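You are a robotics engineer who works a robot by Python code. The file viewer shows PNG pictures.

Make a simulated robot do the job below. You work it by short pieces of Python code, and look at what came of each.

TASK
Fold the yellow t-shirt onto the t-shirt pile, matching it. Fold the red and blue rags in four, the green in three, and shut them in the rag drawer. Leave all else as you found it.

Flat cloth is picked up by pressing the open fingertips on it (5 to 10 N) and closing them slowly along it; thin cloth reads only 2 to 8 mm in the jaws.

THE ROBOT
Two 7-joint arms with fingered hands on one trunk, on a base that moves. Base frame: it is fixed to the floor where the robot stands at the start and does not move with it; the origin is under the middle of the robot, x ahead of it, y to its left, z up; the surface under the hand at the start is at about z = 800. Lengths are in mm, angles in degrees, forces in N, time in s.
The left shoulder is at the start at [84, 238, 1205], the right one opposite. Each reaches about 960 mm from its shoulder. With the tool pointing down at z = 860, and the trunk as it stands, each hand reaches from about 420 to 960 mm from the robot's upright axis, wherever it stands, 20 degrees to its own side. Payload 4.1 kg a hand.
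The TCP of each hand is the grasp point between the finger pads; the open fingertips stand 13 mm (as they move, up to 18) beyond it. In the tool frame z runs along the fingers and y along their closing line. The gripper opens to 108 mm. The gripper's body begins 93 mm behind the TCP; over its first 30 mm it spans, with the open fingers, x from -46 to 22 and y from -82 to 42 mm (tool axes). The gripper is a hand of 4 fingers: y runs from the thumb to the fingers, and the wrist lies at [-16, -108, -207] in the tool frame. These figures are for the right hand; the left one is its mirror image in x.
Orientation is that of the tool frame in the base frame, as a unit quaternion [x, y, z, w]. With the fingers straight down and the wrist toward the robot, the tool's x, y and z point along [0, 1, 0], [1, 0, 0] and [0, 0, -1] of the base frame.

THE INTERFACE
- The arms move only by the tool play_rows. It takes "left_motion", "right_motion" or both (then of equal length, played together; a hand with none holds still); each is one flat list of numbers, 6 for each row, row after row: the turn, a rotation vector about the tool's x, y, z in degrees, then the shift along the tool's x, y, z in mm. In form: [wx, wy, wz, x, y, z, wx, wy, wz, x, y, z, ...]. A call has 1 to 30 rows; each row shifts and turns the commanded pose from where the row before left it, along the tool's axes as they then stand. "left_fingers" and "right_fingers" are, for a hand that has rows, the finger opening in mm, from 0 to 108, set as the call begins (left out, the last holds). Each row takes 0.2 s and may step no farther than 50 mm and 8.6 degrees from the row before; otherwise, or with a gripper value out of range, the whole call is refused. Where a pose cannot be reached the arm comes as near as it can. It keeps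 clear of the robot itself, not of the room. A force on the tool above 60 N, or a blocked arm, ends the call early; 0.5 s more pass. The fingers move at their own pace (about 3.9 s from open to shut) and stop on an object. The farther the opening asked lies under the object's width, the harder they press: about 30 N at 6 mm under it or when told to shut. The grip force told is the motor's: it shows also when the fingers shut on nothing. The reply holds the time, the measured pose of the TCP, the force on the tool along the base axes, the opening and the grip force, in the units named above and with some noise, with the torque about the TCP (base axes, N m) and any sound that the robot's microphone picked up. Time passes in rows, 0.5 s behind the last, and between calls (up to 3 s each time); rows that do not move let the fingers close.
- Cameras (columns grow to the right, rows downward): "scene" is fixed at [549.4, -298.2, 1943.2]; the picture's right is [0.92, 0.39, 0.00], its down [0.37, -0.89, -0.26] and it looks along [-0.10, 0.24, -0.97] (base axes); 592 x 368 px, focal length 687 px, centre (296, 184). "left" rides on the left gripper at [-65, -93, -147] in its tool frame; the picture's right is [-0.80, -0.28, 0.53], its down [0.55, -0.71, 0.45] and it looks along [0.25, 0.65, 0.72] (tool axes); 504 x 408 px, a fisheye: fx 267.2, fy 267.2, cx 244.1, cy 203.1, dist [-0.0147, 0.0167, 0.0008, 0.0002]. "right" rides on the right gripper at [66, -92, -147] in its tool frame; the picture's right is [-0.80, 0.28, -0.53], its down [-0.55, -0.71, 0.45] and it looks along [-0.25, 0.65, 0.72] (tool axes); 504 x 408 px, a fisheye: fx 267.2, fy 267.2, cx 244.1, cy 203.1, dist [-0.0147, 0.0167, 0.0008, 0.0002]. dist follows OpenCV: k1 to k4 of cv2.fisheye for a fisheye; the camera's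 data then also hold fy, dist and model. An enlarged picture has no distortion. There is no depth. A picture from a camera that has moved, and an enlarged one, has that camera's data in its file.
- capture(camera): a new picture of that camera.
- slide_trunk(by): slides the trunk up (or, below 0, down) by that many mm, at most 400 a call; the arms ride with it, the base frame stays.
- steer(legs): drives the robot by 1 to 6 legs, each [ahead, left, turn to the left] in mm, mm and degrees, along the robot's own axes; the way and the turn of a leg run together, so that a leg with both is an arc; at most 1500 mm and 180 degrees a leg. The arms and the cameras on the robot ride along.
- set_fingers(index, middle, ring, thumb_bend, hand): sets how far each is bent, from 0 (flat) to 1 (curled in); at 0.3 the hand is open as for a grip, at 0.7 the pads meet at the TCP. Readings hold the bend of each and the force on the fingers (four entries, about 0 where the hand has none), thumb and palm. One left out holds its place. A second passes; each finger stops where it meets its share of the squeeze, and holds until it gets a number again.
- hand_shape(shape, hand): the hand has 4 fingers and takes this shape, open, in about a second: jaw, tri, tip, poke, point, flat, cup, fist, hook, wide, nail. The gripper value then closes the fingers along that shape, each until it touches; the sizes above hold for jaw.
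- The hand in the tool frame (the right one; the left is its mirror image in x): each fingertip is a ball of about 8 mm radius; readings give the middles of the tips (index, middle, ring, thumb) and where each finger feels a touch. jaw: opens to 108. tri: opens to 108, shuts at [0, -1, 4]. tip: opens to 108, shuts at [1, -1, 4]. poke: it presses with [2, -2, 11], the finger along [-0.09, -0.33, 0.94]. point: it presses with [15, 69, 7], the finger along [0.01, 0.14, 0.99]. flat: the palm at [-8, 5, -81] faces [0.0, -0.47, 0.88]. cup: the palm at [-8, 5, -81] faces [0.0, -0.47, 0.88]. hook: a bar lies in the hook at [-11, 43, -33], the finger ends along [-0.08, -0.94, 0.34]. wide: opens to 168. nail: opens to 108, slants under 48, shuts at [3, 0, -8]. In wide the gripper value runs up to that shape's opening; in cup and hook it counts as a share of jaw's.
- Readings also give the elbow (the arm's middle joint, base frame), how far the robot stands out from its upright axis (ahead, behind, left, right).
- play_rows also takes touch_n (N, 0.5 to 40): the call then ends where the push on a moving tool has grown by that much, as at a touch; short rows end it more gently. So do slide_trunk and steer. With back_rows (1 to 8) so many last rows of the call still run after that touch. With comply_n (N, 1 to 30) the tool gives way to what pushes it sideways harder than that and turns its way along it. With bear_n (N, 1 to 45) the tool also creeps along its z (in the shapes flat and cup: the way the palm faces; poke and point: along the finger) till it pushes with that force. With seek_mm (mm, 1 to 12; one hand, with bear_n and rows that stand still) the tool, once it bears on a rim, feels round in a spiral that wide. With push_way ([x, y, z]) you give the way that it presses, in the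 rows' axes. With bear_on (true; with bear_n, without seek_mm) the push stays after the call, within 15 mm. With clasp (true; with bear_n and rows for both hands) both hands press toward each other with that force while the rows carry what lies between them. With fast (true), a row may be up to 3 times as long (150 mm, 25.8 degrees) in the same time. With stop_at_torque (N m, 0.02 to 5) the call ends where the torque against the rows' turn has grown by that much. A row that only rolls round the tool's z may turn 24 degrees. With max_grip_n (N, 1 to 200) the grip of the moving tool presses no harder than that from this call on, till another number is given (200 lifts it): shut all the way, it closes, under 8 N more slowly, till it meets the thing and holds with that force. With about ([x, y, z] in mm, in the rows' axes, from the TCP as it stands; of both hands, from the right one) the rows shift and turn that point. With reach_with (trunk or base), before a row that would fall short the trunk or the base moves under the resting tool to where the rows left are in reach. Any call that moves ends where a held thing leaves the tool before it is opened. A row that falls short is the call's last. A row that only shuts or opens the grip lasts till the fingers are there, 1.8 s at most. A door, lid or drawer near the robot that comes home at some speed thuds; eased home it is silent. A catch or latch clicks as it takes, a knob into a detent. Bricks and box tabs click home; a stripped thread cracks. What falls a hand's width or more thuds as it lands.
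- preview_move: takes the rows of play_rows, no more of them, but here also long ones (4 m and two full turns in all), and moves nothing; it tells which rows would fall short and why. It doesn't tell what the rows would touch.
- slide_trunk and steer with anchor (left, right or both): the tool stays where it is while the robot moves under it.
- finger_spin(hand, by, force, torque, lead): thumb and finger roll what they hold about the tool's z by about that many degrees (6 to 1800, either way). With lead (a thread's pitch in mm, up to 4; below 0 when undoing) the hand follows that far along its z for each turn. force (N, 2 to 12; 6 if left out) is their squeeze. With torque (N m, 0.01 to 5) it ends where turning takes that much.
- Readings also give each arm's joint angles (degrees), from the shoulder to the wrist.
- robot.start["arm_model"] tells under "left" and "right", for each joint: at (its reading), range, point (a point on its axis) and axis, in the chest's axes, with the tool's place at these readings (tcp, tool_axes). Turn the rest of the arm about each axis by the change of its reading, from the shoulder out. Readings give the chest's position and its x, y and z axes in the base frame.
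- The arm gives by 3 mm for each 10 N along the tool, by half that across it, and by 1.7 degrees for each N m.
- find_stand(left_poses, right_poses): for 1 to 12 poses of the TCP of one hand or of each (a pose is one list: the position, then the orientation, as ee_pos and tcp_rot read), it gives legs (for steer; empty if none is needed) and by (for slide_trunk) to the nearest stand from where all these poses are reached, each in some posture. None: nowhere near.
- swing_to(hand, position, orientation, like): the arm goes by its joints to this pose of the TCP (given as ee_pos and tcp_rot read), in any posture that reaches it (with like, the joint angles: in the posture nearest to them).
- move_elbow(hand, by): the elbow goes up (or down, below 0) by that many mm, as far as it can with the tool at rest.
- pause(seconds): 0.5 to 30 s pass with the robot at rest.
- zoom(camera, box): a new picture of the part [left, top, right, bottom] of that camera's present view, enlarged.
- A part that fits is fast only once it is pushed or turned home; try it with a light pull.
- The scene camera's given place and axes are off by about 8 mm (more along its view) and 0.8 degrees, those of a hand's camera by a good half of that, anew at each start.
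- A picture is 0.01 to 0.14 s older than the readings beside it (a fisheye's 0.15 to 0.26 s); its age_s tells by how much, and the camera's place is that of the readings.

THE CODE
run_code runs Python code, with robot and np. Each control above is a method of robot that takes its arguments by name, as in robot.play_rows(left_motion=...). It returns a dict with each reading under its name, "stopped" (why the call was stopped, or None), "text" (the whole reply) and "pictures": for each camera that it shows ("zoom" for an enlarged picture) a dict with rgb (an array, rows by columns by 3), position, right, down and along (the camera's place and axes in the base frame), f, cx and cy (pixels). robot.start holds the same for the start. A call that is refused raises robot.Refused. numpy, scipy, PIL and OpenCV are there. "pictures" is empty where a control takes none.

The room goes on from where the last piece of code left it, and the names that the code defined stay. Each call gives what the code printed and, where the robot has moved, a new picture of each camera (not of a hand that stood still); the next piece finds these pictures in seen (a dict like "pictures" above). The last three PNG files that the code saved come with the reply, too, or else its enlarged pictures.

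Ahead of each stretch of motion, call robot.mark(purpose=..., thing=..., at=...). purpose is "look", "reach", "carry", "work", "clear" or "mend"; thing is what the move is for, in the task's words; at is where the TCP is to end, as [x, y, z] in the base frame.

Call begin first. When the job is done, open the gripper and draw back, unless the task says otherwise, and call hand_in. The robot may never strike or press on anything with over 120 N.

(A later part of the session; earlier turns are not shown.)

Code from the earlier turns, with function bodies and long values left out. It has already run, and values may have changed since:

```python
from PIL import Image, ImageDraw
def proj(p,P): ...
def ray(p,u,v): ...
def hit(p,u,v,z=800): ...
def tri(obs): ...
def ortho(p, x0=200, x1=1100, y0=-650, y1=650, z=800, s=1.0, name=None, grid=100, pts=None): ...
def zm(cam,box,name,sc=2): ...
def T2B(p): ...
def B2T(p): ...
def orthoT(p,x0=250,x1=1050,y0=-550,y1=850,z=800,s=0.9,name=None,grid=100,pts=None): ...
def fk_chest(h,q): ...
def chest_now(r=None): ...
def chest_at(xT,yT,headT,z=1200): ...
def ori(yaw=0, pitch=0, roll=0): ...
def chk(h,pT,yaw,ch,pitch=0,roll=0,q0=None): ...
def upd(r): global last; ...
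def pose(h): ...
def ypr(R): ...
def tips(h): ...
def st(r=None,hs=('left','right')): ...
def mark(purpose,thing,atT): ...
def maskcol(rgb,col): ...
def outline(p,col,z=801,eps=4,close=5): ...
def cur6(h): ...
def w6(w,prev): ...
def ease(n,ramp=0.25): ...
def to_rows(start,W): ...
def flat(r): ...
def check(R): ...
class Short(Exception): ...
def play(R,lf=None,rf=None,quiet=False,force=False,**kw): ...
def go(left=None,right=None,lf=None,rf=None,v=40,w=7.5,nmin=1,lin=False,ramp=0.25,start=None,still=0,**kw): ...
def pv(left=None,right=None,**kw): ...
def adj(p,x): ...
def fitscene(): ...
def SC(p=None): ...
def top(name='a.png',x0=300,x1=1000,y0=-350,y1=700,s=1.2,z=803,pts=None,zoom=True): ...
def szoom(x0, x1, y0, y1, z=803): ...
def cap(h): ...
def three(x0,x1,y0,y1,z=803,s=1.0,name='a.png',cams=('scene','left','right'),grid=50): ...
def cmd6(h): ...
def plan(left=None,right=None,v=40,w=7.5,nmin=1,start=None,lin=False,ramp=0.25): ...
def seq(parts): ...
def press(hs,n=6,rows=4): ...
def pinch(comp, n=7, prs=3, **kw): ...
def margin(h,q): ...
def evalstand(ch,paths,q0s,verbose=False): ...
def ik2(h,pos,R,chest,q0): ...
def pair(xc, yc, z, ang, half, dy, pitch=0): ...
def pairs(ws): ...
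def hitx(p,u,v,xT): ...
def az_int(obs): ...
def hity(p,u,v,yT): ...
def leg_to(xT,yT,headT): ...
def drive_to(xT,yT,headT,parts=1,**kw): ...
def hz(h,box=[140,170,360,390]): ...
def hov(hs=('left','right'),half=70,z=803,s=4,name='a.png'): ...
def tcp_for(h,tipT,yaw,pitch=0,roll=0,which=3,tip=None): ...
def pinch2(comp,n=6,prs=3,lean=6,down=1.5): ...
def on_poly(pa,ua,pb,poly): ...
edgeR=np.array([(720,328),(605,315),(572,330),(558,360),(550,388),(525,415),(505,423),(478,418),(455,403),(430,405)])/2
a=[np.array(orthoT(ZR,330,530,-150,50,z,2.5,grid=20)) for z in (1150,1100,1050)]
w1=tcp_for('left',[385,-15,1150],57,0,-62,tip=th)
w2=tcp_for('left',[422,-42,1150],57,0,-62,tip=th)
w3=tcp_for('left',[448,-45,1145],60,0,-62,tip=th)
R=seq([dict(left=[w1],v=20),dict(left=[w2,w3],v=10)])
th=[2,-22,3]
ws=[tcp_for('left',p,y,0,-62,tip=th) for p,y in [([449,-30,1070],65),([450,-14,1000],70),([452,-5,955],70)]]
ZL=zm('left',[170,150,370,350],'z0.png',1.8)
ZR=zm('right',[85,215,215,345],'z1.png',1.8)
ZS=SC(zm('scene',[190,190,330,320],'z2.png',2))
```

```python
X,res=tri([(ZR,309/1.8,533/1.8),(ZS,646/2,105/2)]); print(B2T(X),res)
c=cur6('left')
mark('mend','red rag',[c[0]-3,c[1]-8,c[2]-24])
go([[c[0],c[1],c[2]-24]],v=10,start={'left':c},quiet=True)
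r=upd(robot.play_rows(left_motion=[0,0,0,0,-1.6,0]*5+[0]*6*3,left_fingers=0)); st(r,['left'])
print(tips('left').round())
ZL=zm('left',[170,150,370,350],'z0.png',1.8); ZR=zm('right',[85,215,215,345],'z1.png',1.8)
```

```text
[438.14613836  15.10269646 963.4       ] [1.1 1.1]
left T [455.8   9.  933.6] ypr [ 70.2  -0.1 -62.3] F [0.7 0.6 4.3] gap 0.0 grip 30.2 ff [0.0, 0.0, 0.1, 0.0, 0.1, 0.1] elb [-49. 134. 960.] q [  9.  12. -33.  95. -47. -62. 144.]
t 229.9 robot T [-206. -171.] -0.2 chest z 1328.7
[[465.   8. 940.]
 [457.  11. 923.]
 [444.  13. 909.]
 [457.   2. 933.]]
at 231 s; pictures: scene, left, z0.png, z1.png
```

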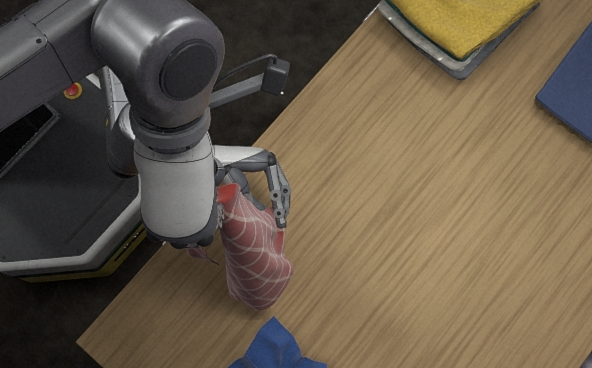

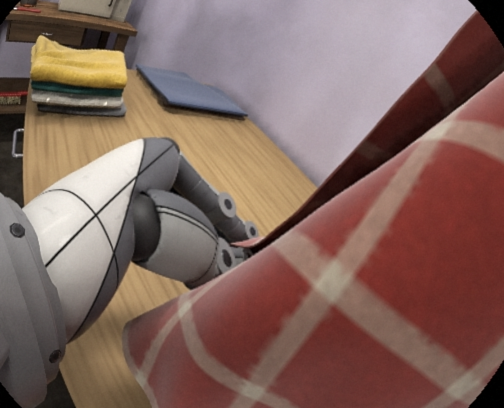

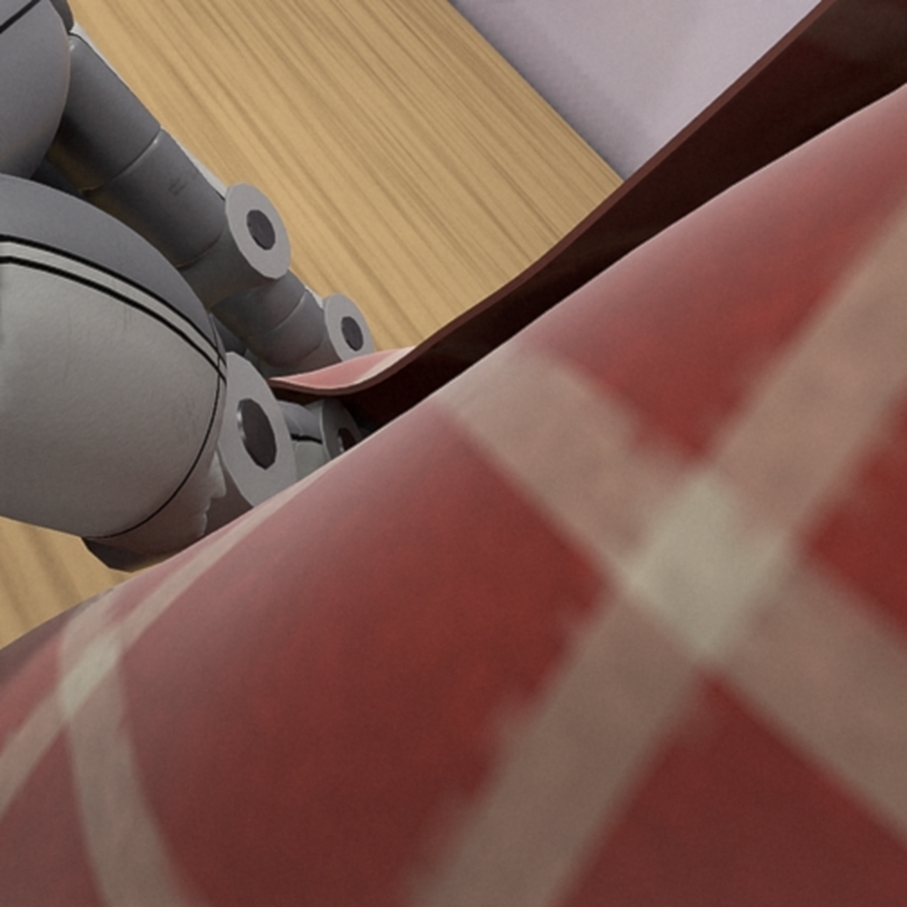

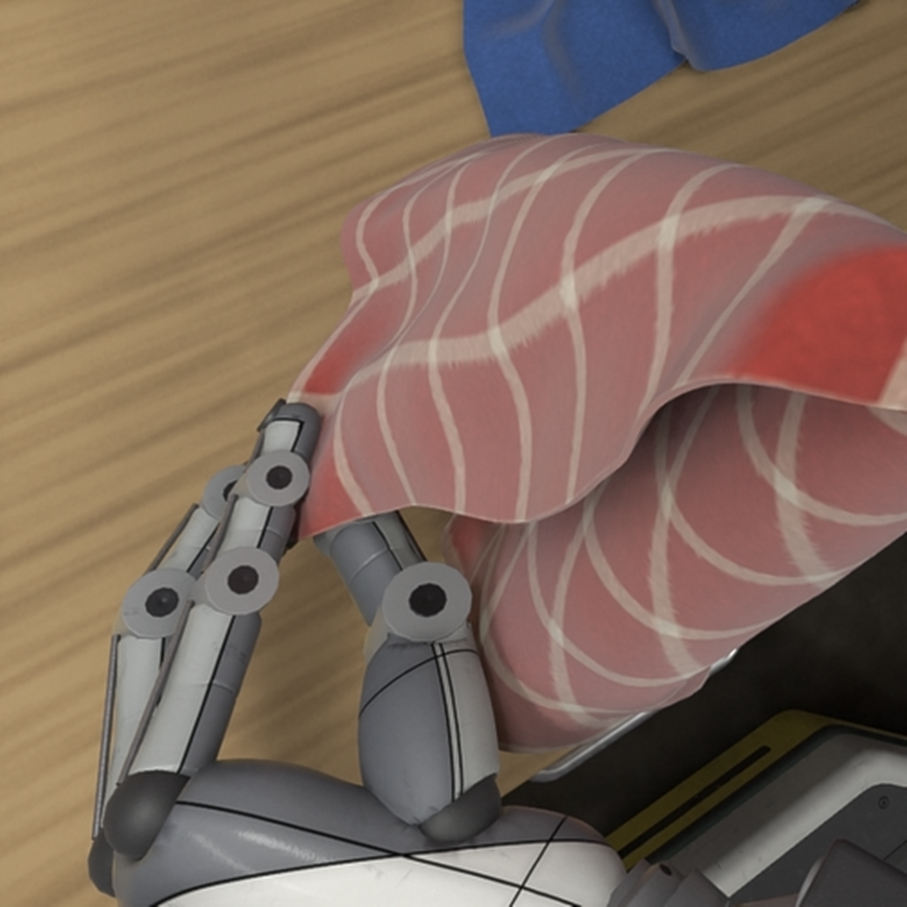

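```python
L=[[455,50,1000,48,0,-46],[448,120,1095,12,0,-20],[440,150,1170,-20,0,0]]
Rr=[[440,-85,1225,-30,-6,0],[440,-110,1198,0,-2,0],[440,-130,1170,25,0,0]]
mark('work','red rag',L[-1][:3])
r=go(L,Rr,v=18,w=5,start={h:cur6(h) for h in ('left','right')},still=3)
ZL=zm('left',[190,60,480,380],'z0.png',1.8); ZR=zm('right',[20,60,310,380],'z1.png',1.8)
ZS=SC(zm('scene',[130,60,420,330],'z2.png',2))
```

```text
left T [ 439.9  149.  1170.9] ypr [-20.    0.    0.3] F [2.  0.7 1.1] gap 0.0 grip 29.7 ff [0.1, 0.0, 0.1, 0.0, 0.0, 0.1] elb [  76.  394. 1276.] q [ 46.  70. -32. 118.  66. -74.  33.]
right T [ 440.2 -129.3 1169.9] ypr [24.6  0.4 -0.1] F [1.8 0.7 2.3] gap 0.0 grip 29.8 ff [0.1, 0.0, 0.1, 0.0, 0.0, 0.0] elb [ 241. -516. 1433.] q [ 97.  42. -90. 112.  59. -60.  78.]
t 238.1 robot T [-206. -171.] -0.2 chest z 1328.3
at 238 s; pictures: scene, right, left, z0.png, z1.png, z2.png
```

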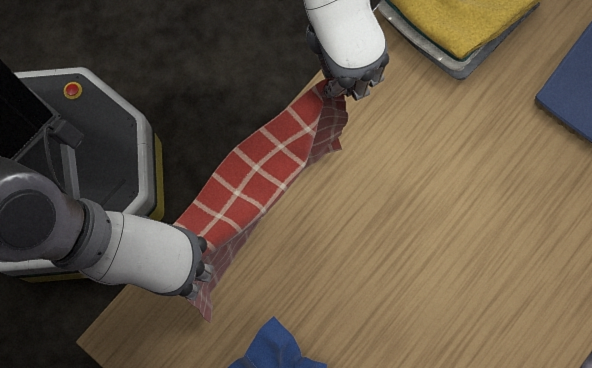

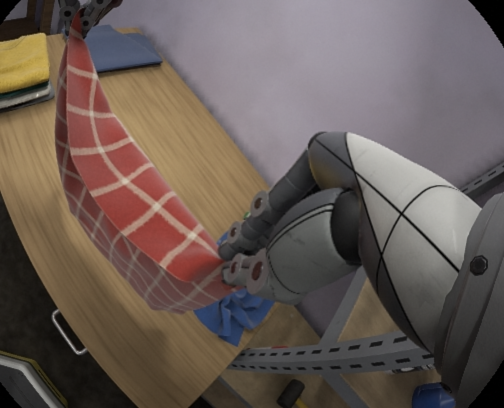

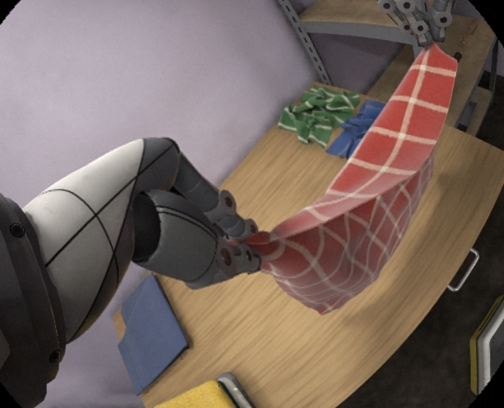

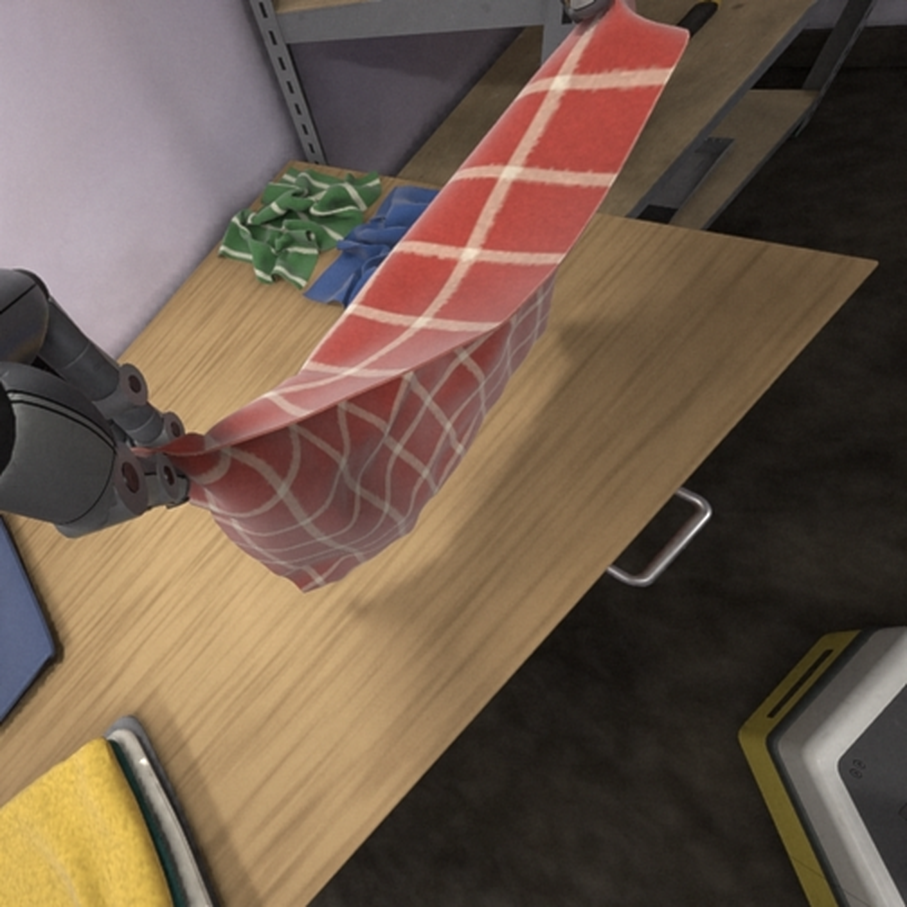

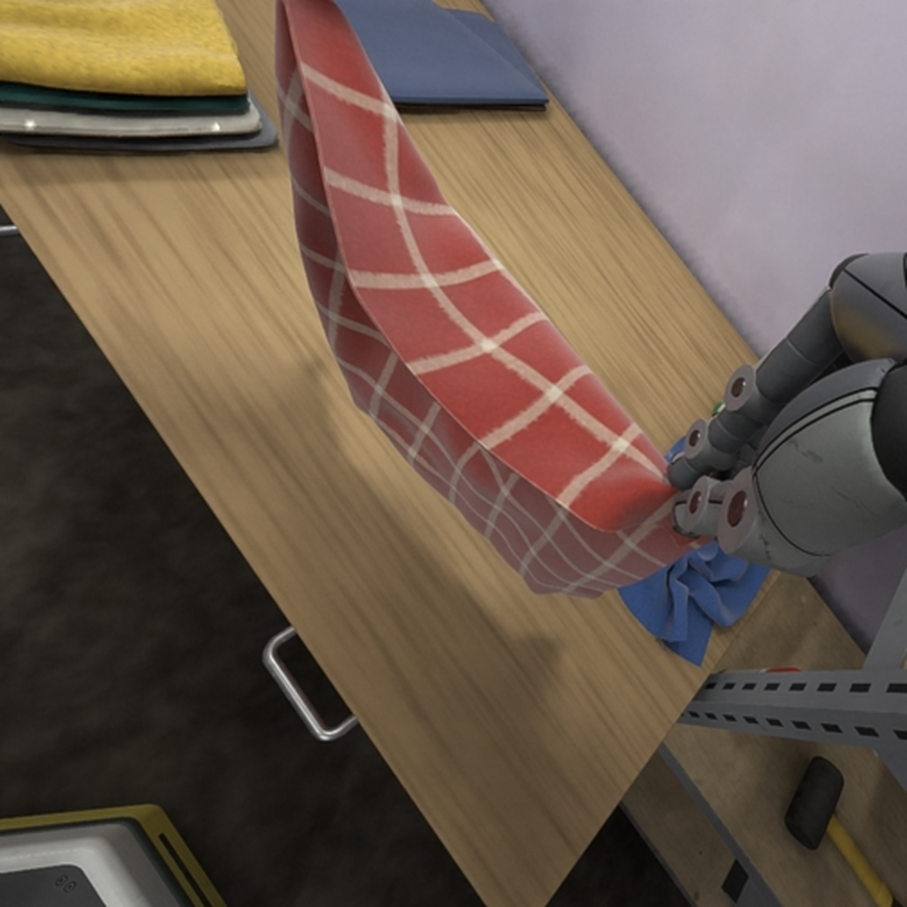

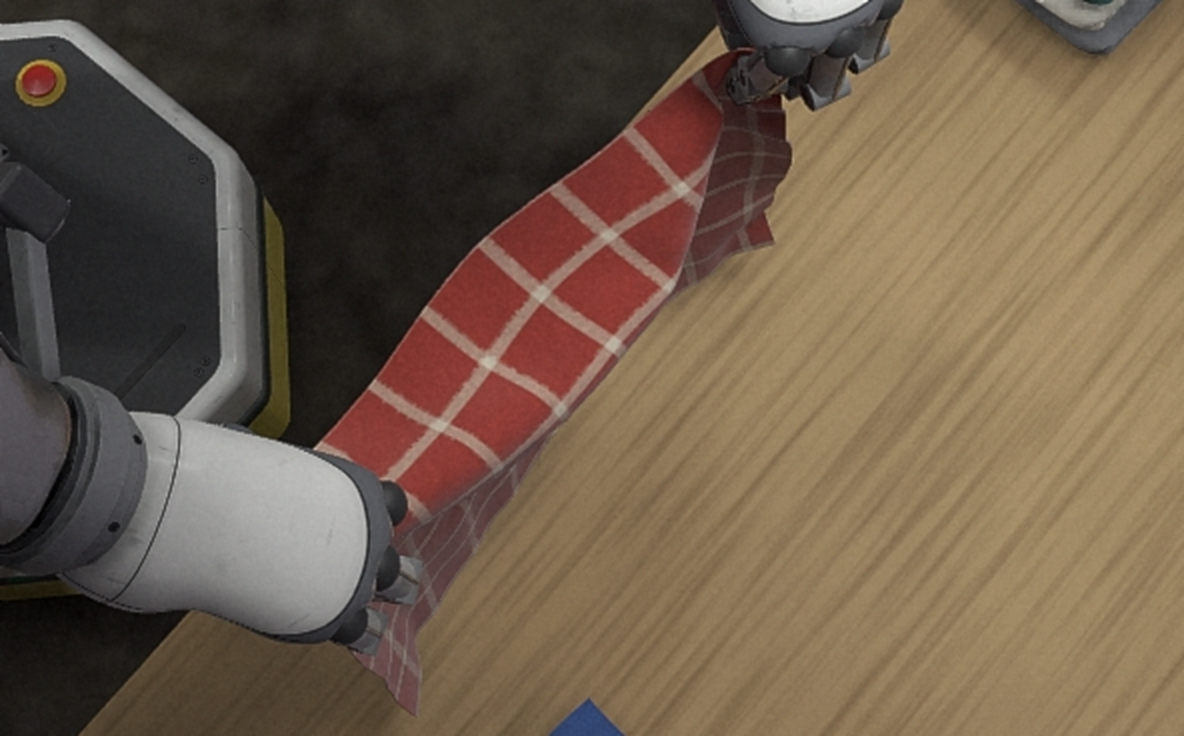

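```python
k=1.8; P=[]
for a,b,c in [((558,82),(622,440),(392,478)),((510,173),(553,393),(438,425)),((468,255),(487,345),(489,361)),((425,323),(428,280),(541,294)),((372,371),(395,197),(608,237))]:
    X,res=tri([(ZL,a[0]/k,a[1]/k),(ZR,b[0]/k,b[1]/k),(ZS,c[0]/2,c[1]/2)]); P.append(X); print(B2T(X).round(),res)
print(np.linalg.norm(np.diff(P,axis=0),axis=1))
for z in (800,830,860):
    print(z,'LL',B2T(hit(ZS,773/2,243/2,z)).round(),B2T(hit(ZL,305/k,591/k,z)).round(),B2T(hit(ZR,355/k,403/k,z)).round(),' LR',B2T(hit(ZS,416/2,715/2,z)).round(),B2T(hit(ZL,546/k,335/k,z)).round(),B2T(hit(ZR,597/k,597/k,z)).round())
```

```text
[ 433.  -90. 1148.] [2.  4.5 3.9]
[ 430.  -56. 1131.] [2.9 2.6 2.7]
[ 425.  -19. 1119.] [2.8 2.9 2.7]
[ 421.   20. 1118.] [1.3 2.  2.1]
[ 426.   57. 1126.] [4.4 1.  4.1]
[37.58749792 39.63735612 39.24869425 38.24565335]
800 LL [439. 198. 800.] [475. 191. 800.] [435. 110. 800.]  LR [ 459. -168.  800.] [ 462. -172.  800.] [ 510. -187.  800.]
830 LL [443. 190. 830.] [467. 187. 830.] [429.  98. 830.]  LR [ 463. -167.  830.] [ 455. -155.  830.] [ 499. -183.  830.]
860 LL [448. 181. 860.] [458. 182. 860.] [423.  85. 860.]  LR [ 467. -166.  860.] [ 447. -138.  860.] [ 489. -178.  860.]
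at 238 s; pictures: none, as the robot has not moved
```

```python
mark('work','red rag',[590,105,952])
r=upd(robot.steer(legs=[[40,95,0]])); st(r,[])
def pr2(x,yc,z,half,yl,yr,pitch=0): return [x,yc+half,z,yl,pitch,0],[x,yc-half,z,yr,pitch,0]
def prs(ws):
    o=[pr2(*w) for w in ws]; return [a for a,b in o],[b for a,b in o]
La,Ra=prs([(352,105,1165,145,-20,25)])
Lb,Rb=prs([(385,105,1120,145,-20,25),(470,105,1045,145,-20,25),(590,105,952,145,-20,25)])
R=seq([dict(left=La,right=Ra,v=16,start=None) if False else dict(left=La,right=Ra,v=16),dict(left=Lb,right=Rb,v=16)])
r=play(R)
three(300,680,-130,330,802,s=1.15,cams=('scene','left','right'))
```

```text
t 239.8 robot T [-168.  -72.] -0.1 chest z 1328.3
left T [589.8 248.9 953.3] ypr [-19.9   0.1   0.1] F [0.7 0.2 0.3] gap 0.0 grip 29.9 ff [0.0, 0.0, 0.0, 0.0, 0.0, 0.0] elb [ 162.  408. 1166.] q [ 42.  49. -44.  85.  53. -54.  18.]
right T [590.2 -41.4 952.6] ypr [24.9  0.1  0.2] F [ 3.3 -1.1  1. ] gap 0.0 grip 30.1 ff [0.0, 0.1, 0.1, 0.0, 0.0, 0.0] elb [ 299. -360. 1284.] q [ 80.  26. -99.  78.  48. -39.  69.]
t 250.1 robot T [-169.  -72.] -0.1 chest z 1328.6
at 250 s; pictures: scene, right, left, a.png
```

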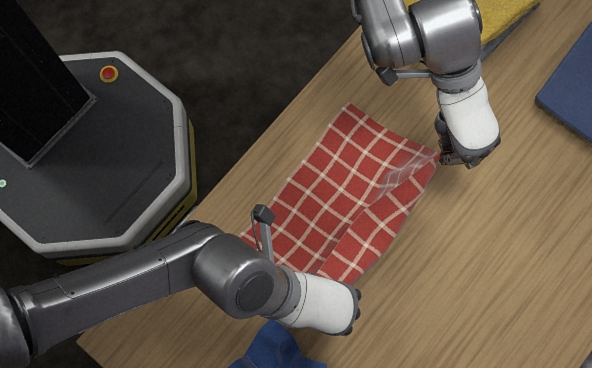

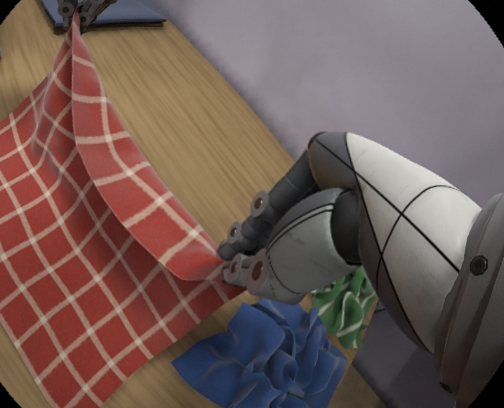

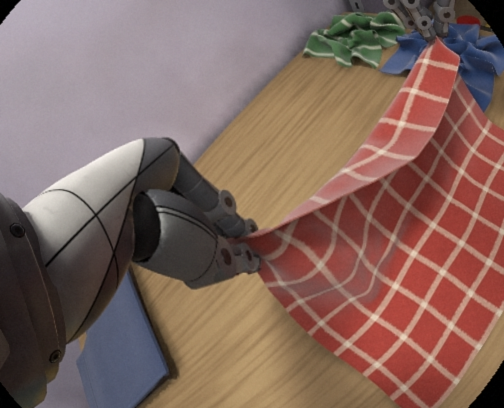

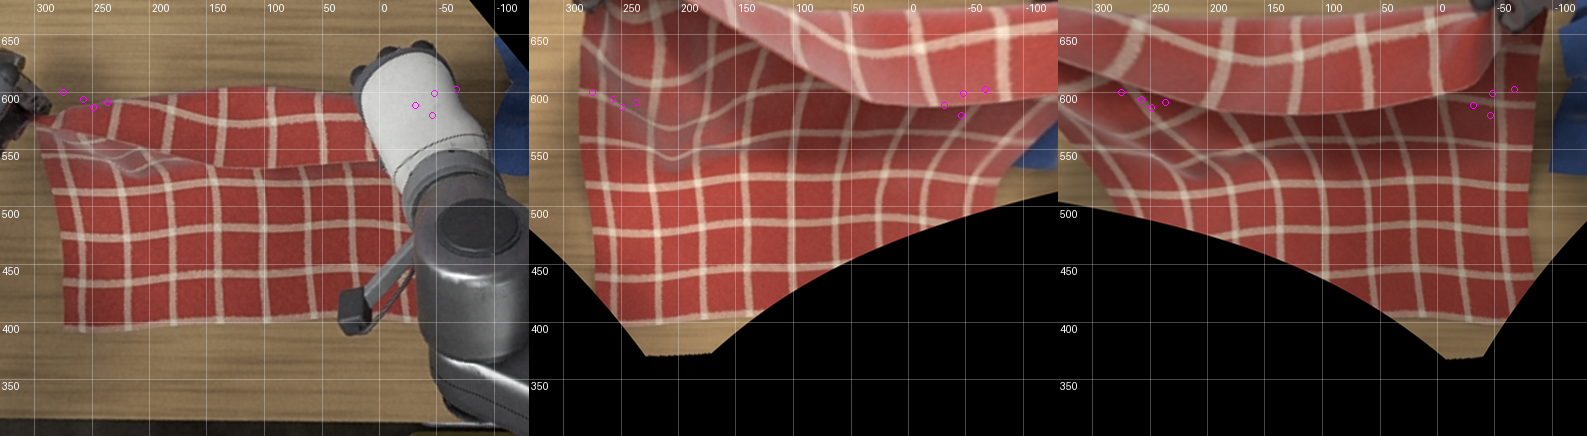

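```python
L=[[560,254,938,-20,0,0],[495,262,888,-20,0,0],[440,268,840,-20,0,0],[424,269,826,-20,0,0]]
Rr=[[562,-44,928,25,0,0],[505,-46,876,27,0,0],[460,-47,834,30,0,0],[447,-47,822,30,0,0]]
mark('work','red rag',L[-1][:3])
r=go(L,Rr,v=16)
three(320,640,-130,330,803,s=1.15,cams=('scene','left','right'))
ZL=zm('left',[190,100,420,380],'z0.png',1.6); ZR=zm('right',[70,100,310,380],'z1.png',1.6)
```

```text
left T [424.3 268.5 826.1] ypr [-20.1  -0.   -0.3] F [ 1.7 -0.9  0.8] gap 0.0 grip 29.8 ff [0.1, 0.1, 0.0, 0.0, 0.0, 0.0] elb [  18.  455. 1101.] q [ 15.  53. -41. 102.  34. -44.  27.]
right T [446.3 -47.  822.5] ypr [30.1  0.1 -0.2] F [1.6 2.  2.3] gap 0.0 grip 30.0 ff [0.0, 0.0, 0.0, 0.0, 0.0, 0.0] elb [ 257. -407. 1179.] q [  62.   28. -101.   91.   18.  -44.   84.]
t 254.5 robot T [-169.  -72.] -0.1 chest z 1328.2
at 254 s; pictures: scene, right, left, a.png, z0.png, z1.png
```

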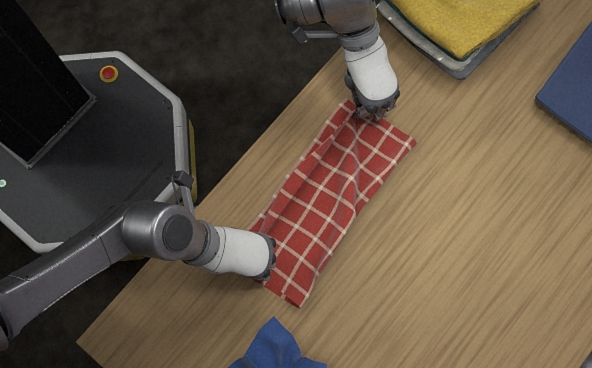

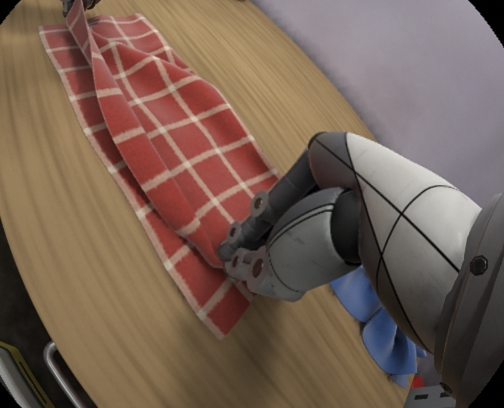

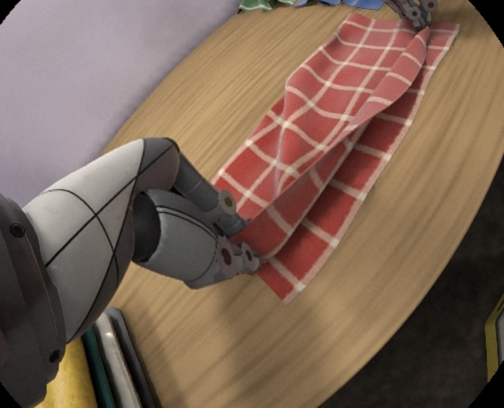

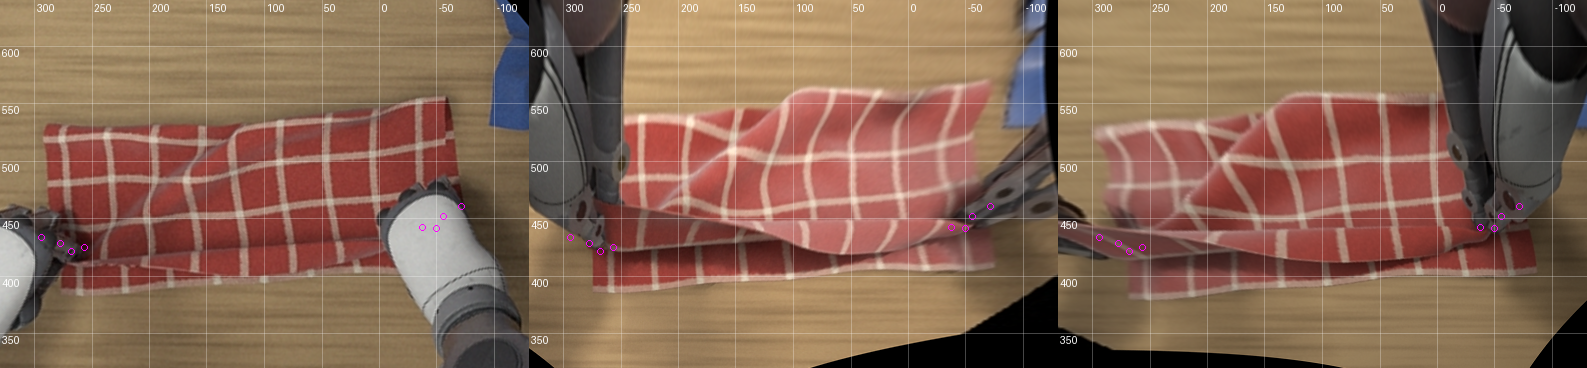

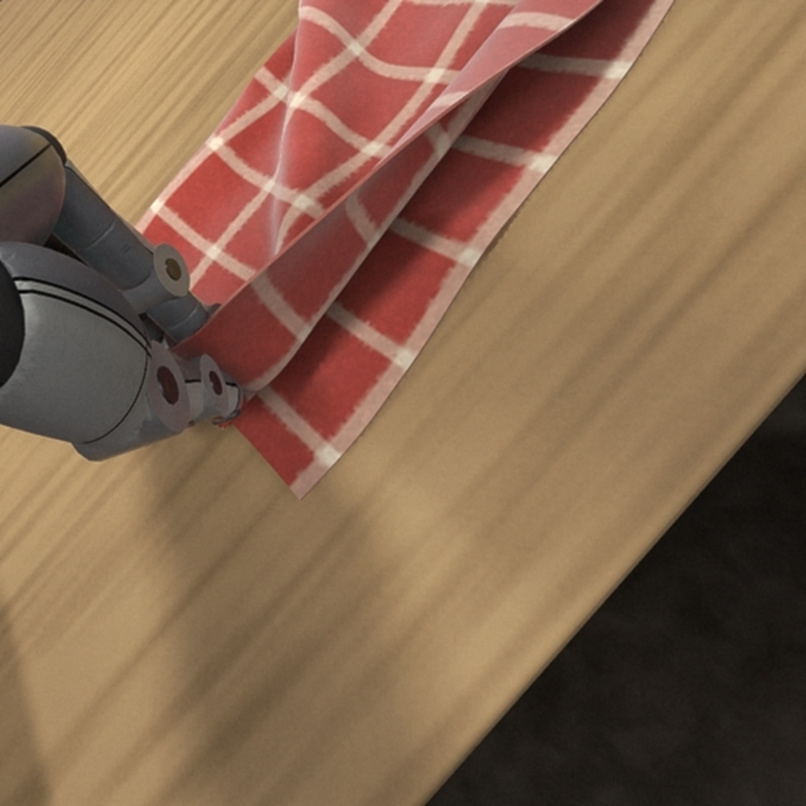

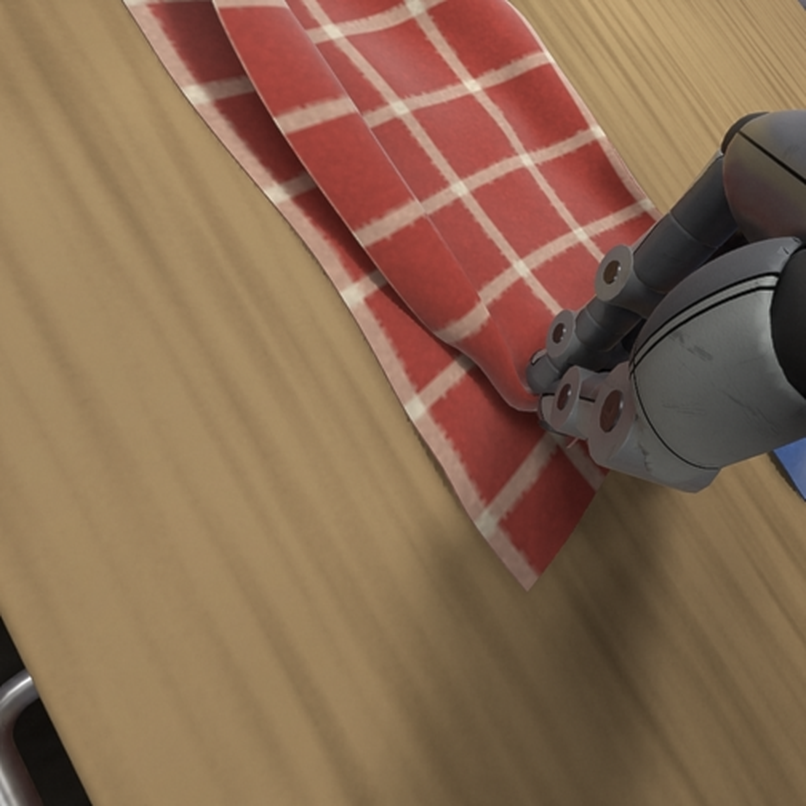

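```python
mark('work','red rag',[414,271,822])
go([[414,271,821,-20,0,0]],[[445,-54,818,32,0,0]],v=6,quiet=True)
mark('clear','red rag',[400,280,900])
R=seq([dict(left=[[403,274,820,-20,-2,0]],right=[[440,-57,818,32,0,0]],nmin=6,ramp=0.01),
       dict(left=[[362,280,821,-20,-2,0],[360,285,890,-30,0,0]],right=[[400,-82,819,32,-2,0],[400,-85,890,40,0,0]],v=14,ramp=0.1)])
r=play(R,lf=36,rf=40)
three(320,640,-130,330,803,s=1.15,cams=('scene','left','right'))
orthoT(szoom(360,580,-100,300),340,600,-130,330,803,2.6,name='b.png',grid=50)
```

```text
left T [360.2 286.1 890.4] ypr [-30.1  -0.    0.3] F [1.1 1.6 0.6] gap 37.6 grip 0.1 ff [0.1, 0.0, 0.0, 0.0, 0.0, 0.1] elb [ -20.  513. 1181.] q [ 11.  69. -40. 118.  44. -41.  22.]
right T [400.4 -87.1 891. ] ypr [40.2 -0.4 -0.1] F [ 1.1 -0.7  0. ] gap 39.2 grip 0.0 ff [0.0, 0.0, 0.1, 0.0, 0.0, 0.1] elb [ 257. -470. 1244.] q [  68.   41. -104.  109.   19.  -43.   80.]
t 260.3 robot T [-169.  -72.] -0.1 chest z 1328.0
at 260 s; pictures: scene, right, left, a.png, b.png
```

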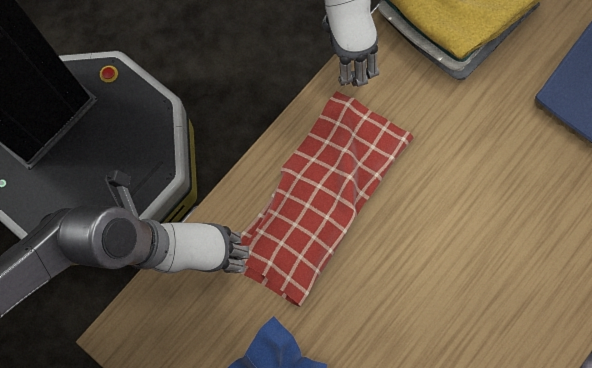

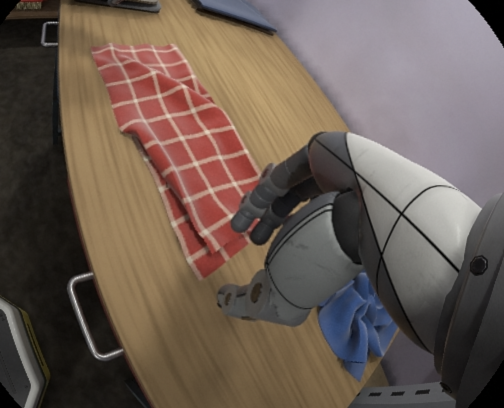

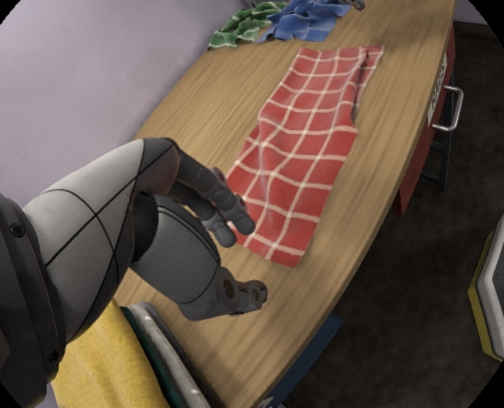

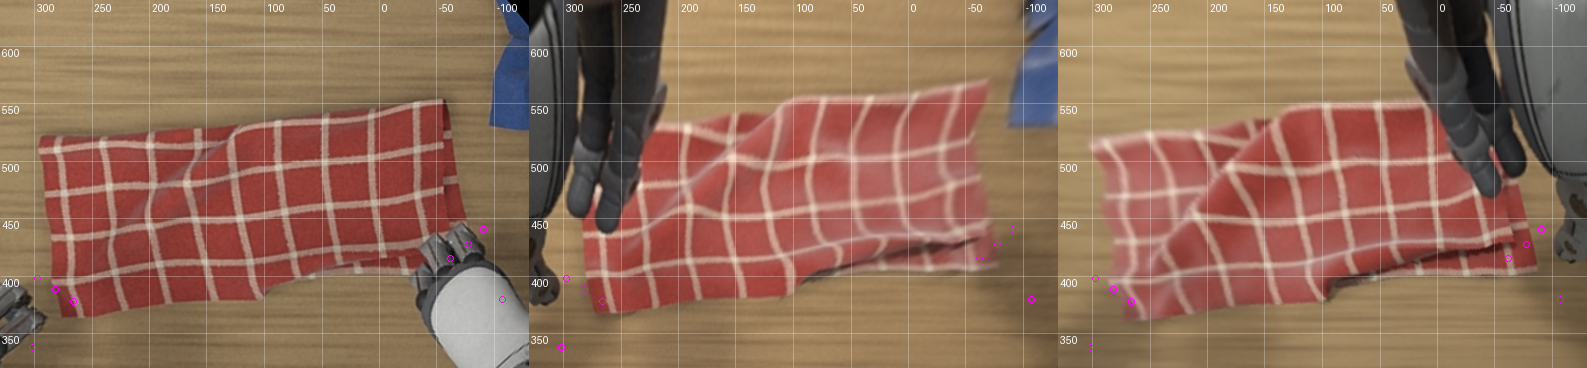

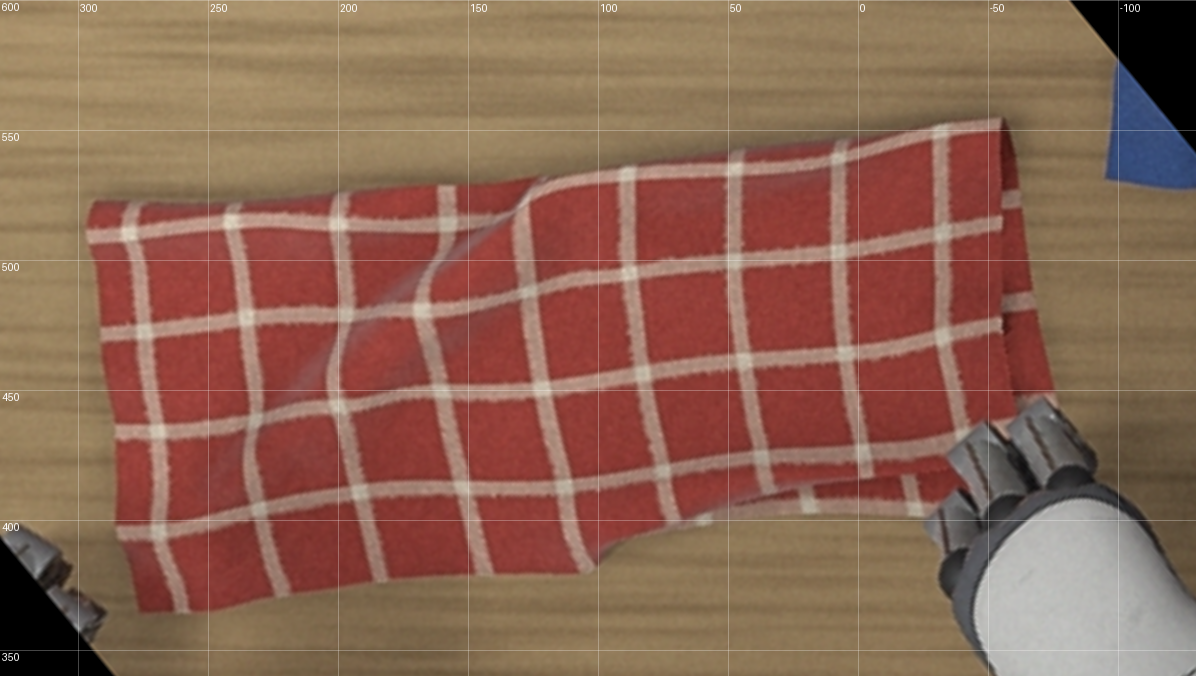

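```python
ZR=zm('right',[110,120,280,290],'z1.png',2); ZL=zm('left',[290,30,400,150],'z0.png',2)
```

```text
at 260 s; pictures: z1.png, z0.png
```

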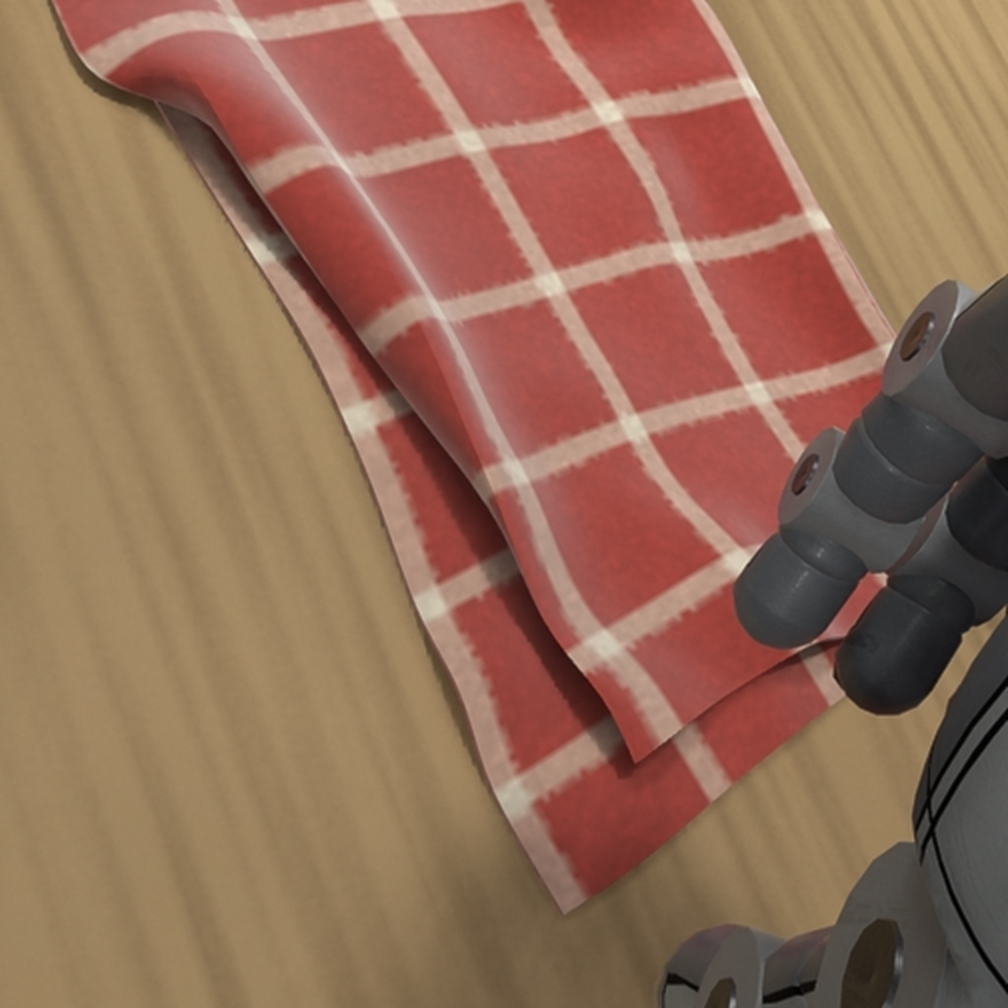

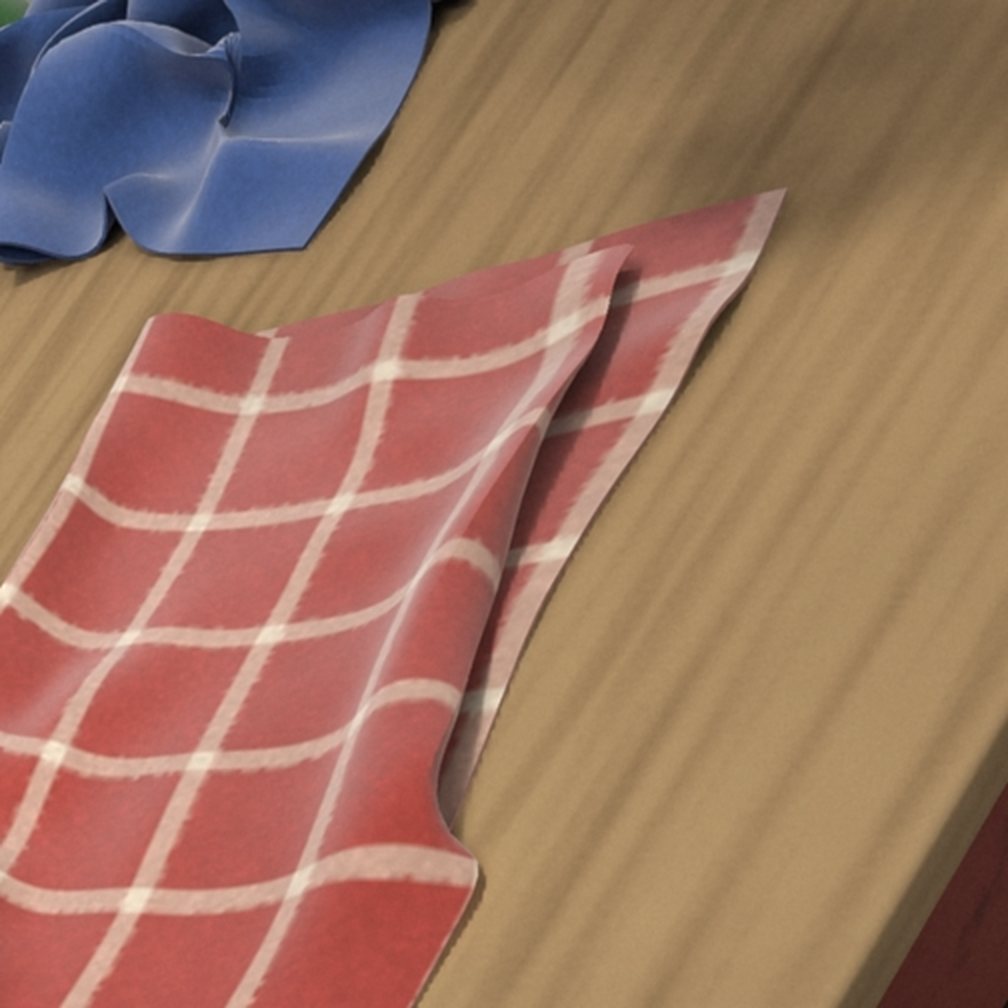

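```python
import inspect
p=cap('scene')
print(cur6('left'),cur6('right'))
from PIL import Image
Image.fromarray(p['rgb']).resize((1184,736)).save('s.png')
szoom(320,960,-360,340)
```

```text
[ 3.60169490e+02  2.86121021e+02  8.90400000e+02 -3.00738715e+01
 -2.19043585e-02  2.55398797e-01] [ 4.00383868e+02 -8.71470513e+01  8.91000000e+02  4.01726370e+01
 -3.50228510e-01 -9.23955706e-02]
at 260 s; pictures: s.png
```

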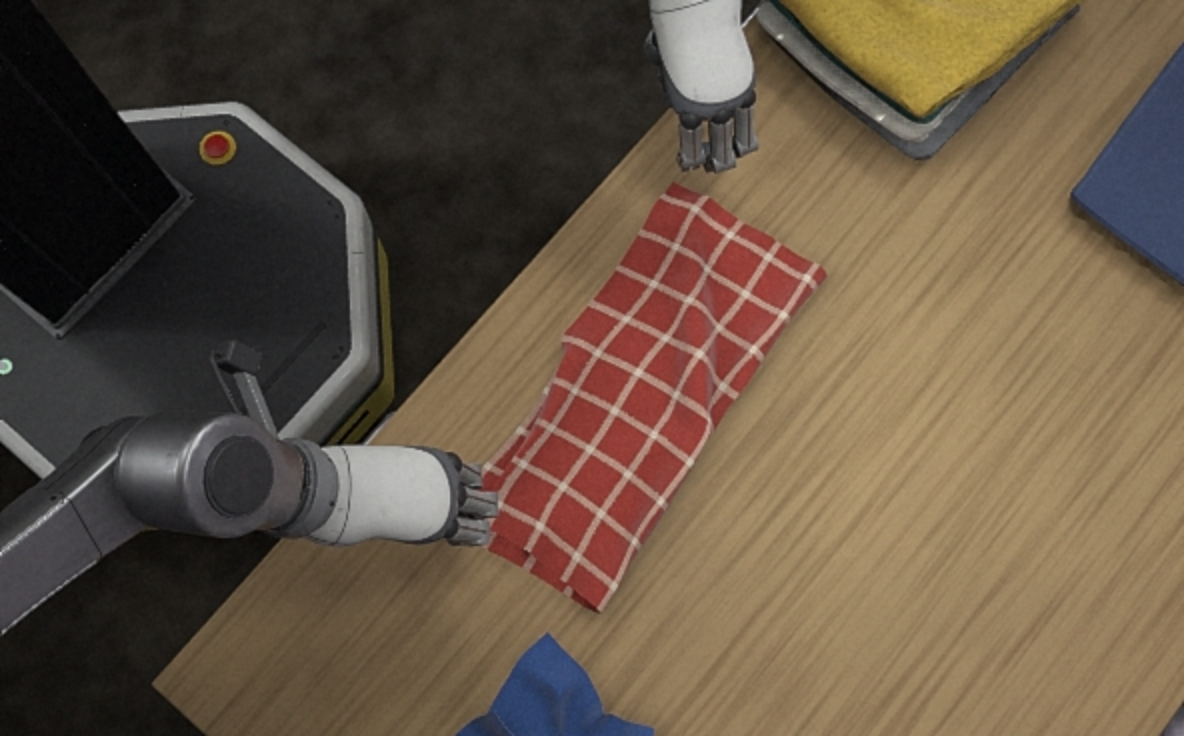

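```python
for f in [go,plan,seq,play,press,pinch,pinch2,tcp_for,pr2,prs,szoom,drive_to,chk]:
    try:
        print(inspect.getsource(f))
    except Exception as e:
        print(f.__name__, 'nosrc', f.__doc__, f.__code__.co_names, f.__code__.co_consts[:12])
pr_=cap('right'); pl_=cap('left')
Image.fromarray(np.hstack([pl_['rgb'],pr_['rgb']])).resize((1512,612)).save('h.png')
z=szoom(330,600,-130,330)
print(type(z))
orthoT(z,330,600,-130,330,803,2.5,name='o.png',grid=50)
```

```text
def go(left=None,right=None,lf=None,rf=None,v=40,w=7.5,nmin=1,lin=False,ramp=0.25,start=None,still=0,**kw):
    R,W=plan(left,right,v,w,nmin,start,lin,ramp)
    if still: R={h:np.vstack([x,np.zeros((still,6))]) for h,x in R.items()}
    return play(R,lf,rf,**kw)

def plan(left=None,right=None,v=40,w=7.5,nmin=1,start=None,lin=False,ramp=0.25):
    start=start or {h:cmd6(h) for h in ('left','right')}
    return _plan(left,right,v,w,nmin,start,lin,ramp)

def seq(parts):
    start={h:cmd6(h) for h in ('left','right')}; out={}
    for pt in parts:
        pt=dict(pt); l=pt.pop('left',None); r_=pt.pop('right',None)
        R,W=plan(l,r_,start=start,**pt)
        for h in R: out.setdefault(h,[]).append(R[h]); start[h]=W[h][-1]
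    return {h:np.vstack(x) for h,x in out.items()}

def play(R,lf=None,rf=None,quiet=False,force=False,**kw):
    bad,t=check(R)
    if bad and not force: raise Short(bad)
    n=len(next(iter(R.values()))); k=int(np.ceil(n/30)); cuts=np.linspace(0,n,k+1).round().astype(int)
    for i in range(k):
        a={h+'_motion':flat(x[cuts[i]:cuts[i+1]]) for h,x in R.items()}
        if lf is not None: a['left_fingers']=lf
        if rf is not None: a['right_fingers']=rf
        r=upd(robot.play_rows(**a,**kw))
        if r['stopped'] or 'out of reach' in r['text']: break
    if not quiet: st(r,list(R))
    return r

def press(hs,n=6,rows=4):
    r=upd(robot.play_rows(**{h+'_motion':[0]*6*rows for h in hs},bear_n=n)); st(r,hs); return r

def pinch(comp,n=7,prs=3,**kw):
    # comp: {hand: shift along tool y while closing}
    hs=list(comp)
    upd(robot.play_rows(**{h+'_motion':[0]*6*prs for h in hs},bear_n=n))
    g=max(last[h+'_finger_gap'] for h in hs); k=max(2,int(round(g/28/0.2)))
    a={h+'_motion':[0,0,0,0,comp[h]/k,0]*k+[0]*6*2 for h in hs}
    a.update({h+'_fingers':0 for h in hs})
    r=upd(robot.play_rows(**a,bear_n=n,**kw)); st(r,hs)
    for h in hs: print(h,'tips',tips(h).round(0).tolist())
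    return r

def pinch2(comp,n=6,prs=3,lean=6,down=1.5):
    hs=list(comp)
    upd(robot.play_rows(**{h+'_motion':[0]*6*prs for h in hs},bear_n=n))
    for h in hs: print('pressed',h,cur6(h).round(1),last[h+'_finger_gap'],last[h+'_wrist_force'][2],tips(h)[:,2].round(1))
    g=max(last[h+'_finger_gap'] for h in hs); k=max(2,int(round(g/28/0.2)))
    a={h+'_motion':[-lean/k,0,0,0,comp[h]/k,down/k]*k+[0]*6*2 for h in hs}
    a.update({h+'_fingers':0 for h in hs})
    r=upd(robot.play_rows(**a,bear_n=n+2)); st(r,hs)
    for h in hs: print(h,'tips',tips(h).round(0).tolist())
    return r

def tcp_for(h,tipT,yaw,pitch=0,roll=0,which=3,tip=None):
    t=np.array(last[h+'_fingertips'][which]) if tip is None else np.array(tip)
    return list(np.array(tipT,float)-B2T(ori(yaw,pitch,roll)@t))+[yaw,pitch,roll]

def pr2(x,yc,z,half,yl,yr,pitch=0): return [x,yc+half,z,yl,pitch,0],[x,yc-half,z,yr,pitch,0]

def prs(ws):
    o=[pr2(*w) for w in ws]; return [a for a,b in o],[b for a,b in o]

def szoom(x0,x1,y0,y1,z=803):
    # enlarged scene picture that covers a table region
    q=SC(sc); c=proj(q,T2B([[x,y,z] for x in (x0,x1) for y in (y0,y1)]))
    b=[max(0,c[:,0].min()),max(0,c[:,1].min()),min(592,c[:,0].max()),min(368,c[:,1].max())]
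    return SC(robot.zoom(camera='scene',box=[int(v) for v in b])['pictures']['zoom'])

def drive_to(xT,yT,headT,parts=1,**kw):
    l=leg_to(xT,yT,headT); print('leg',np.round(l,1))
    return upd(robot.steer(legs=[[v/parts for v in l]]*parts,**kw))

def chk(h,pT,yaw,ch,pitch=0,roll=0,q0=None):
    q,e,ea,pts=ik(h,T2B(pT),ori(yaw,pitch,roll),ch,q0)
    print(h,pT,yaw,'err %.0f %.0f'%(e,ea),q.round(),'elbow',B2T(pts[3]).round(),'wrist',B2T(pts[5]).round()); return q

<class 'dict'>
at 260 s; pictures: h.png, o.png
```

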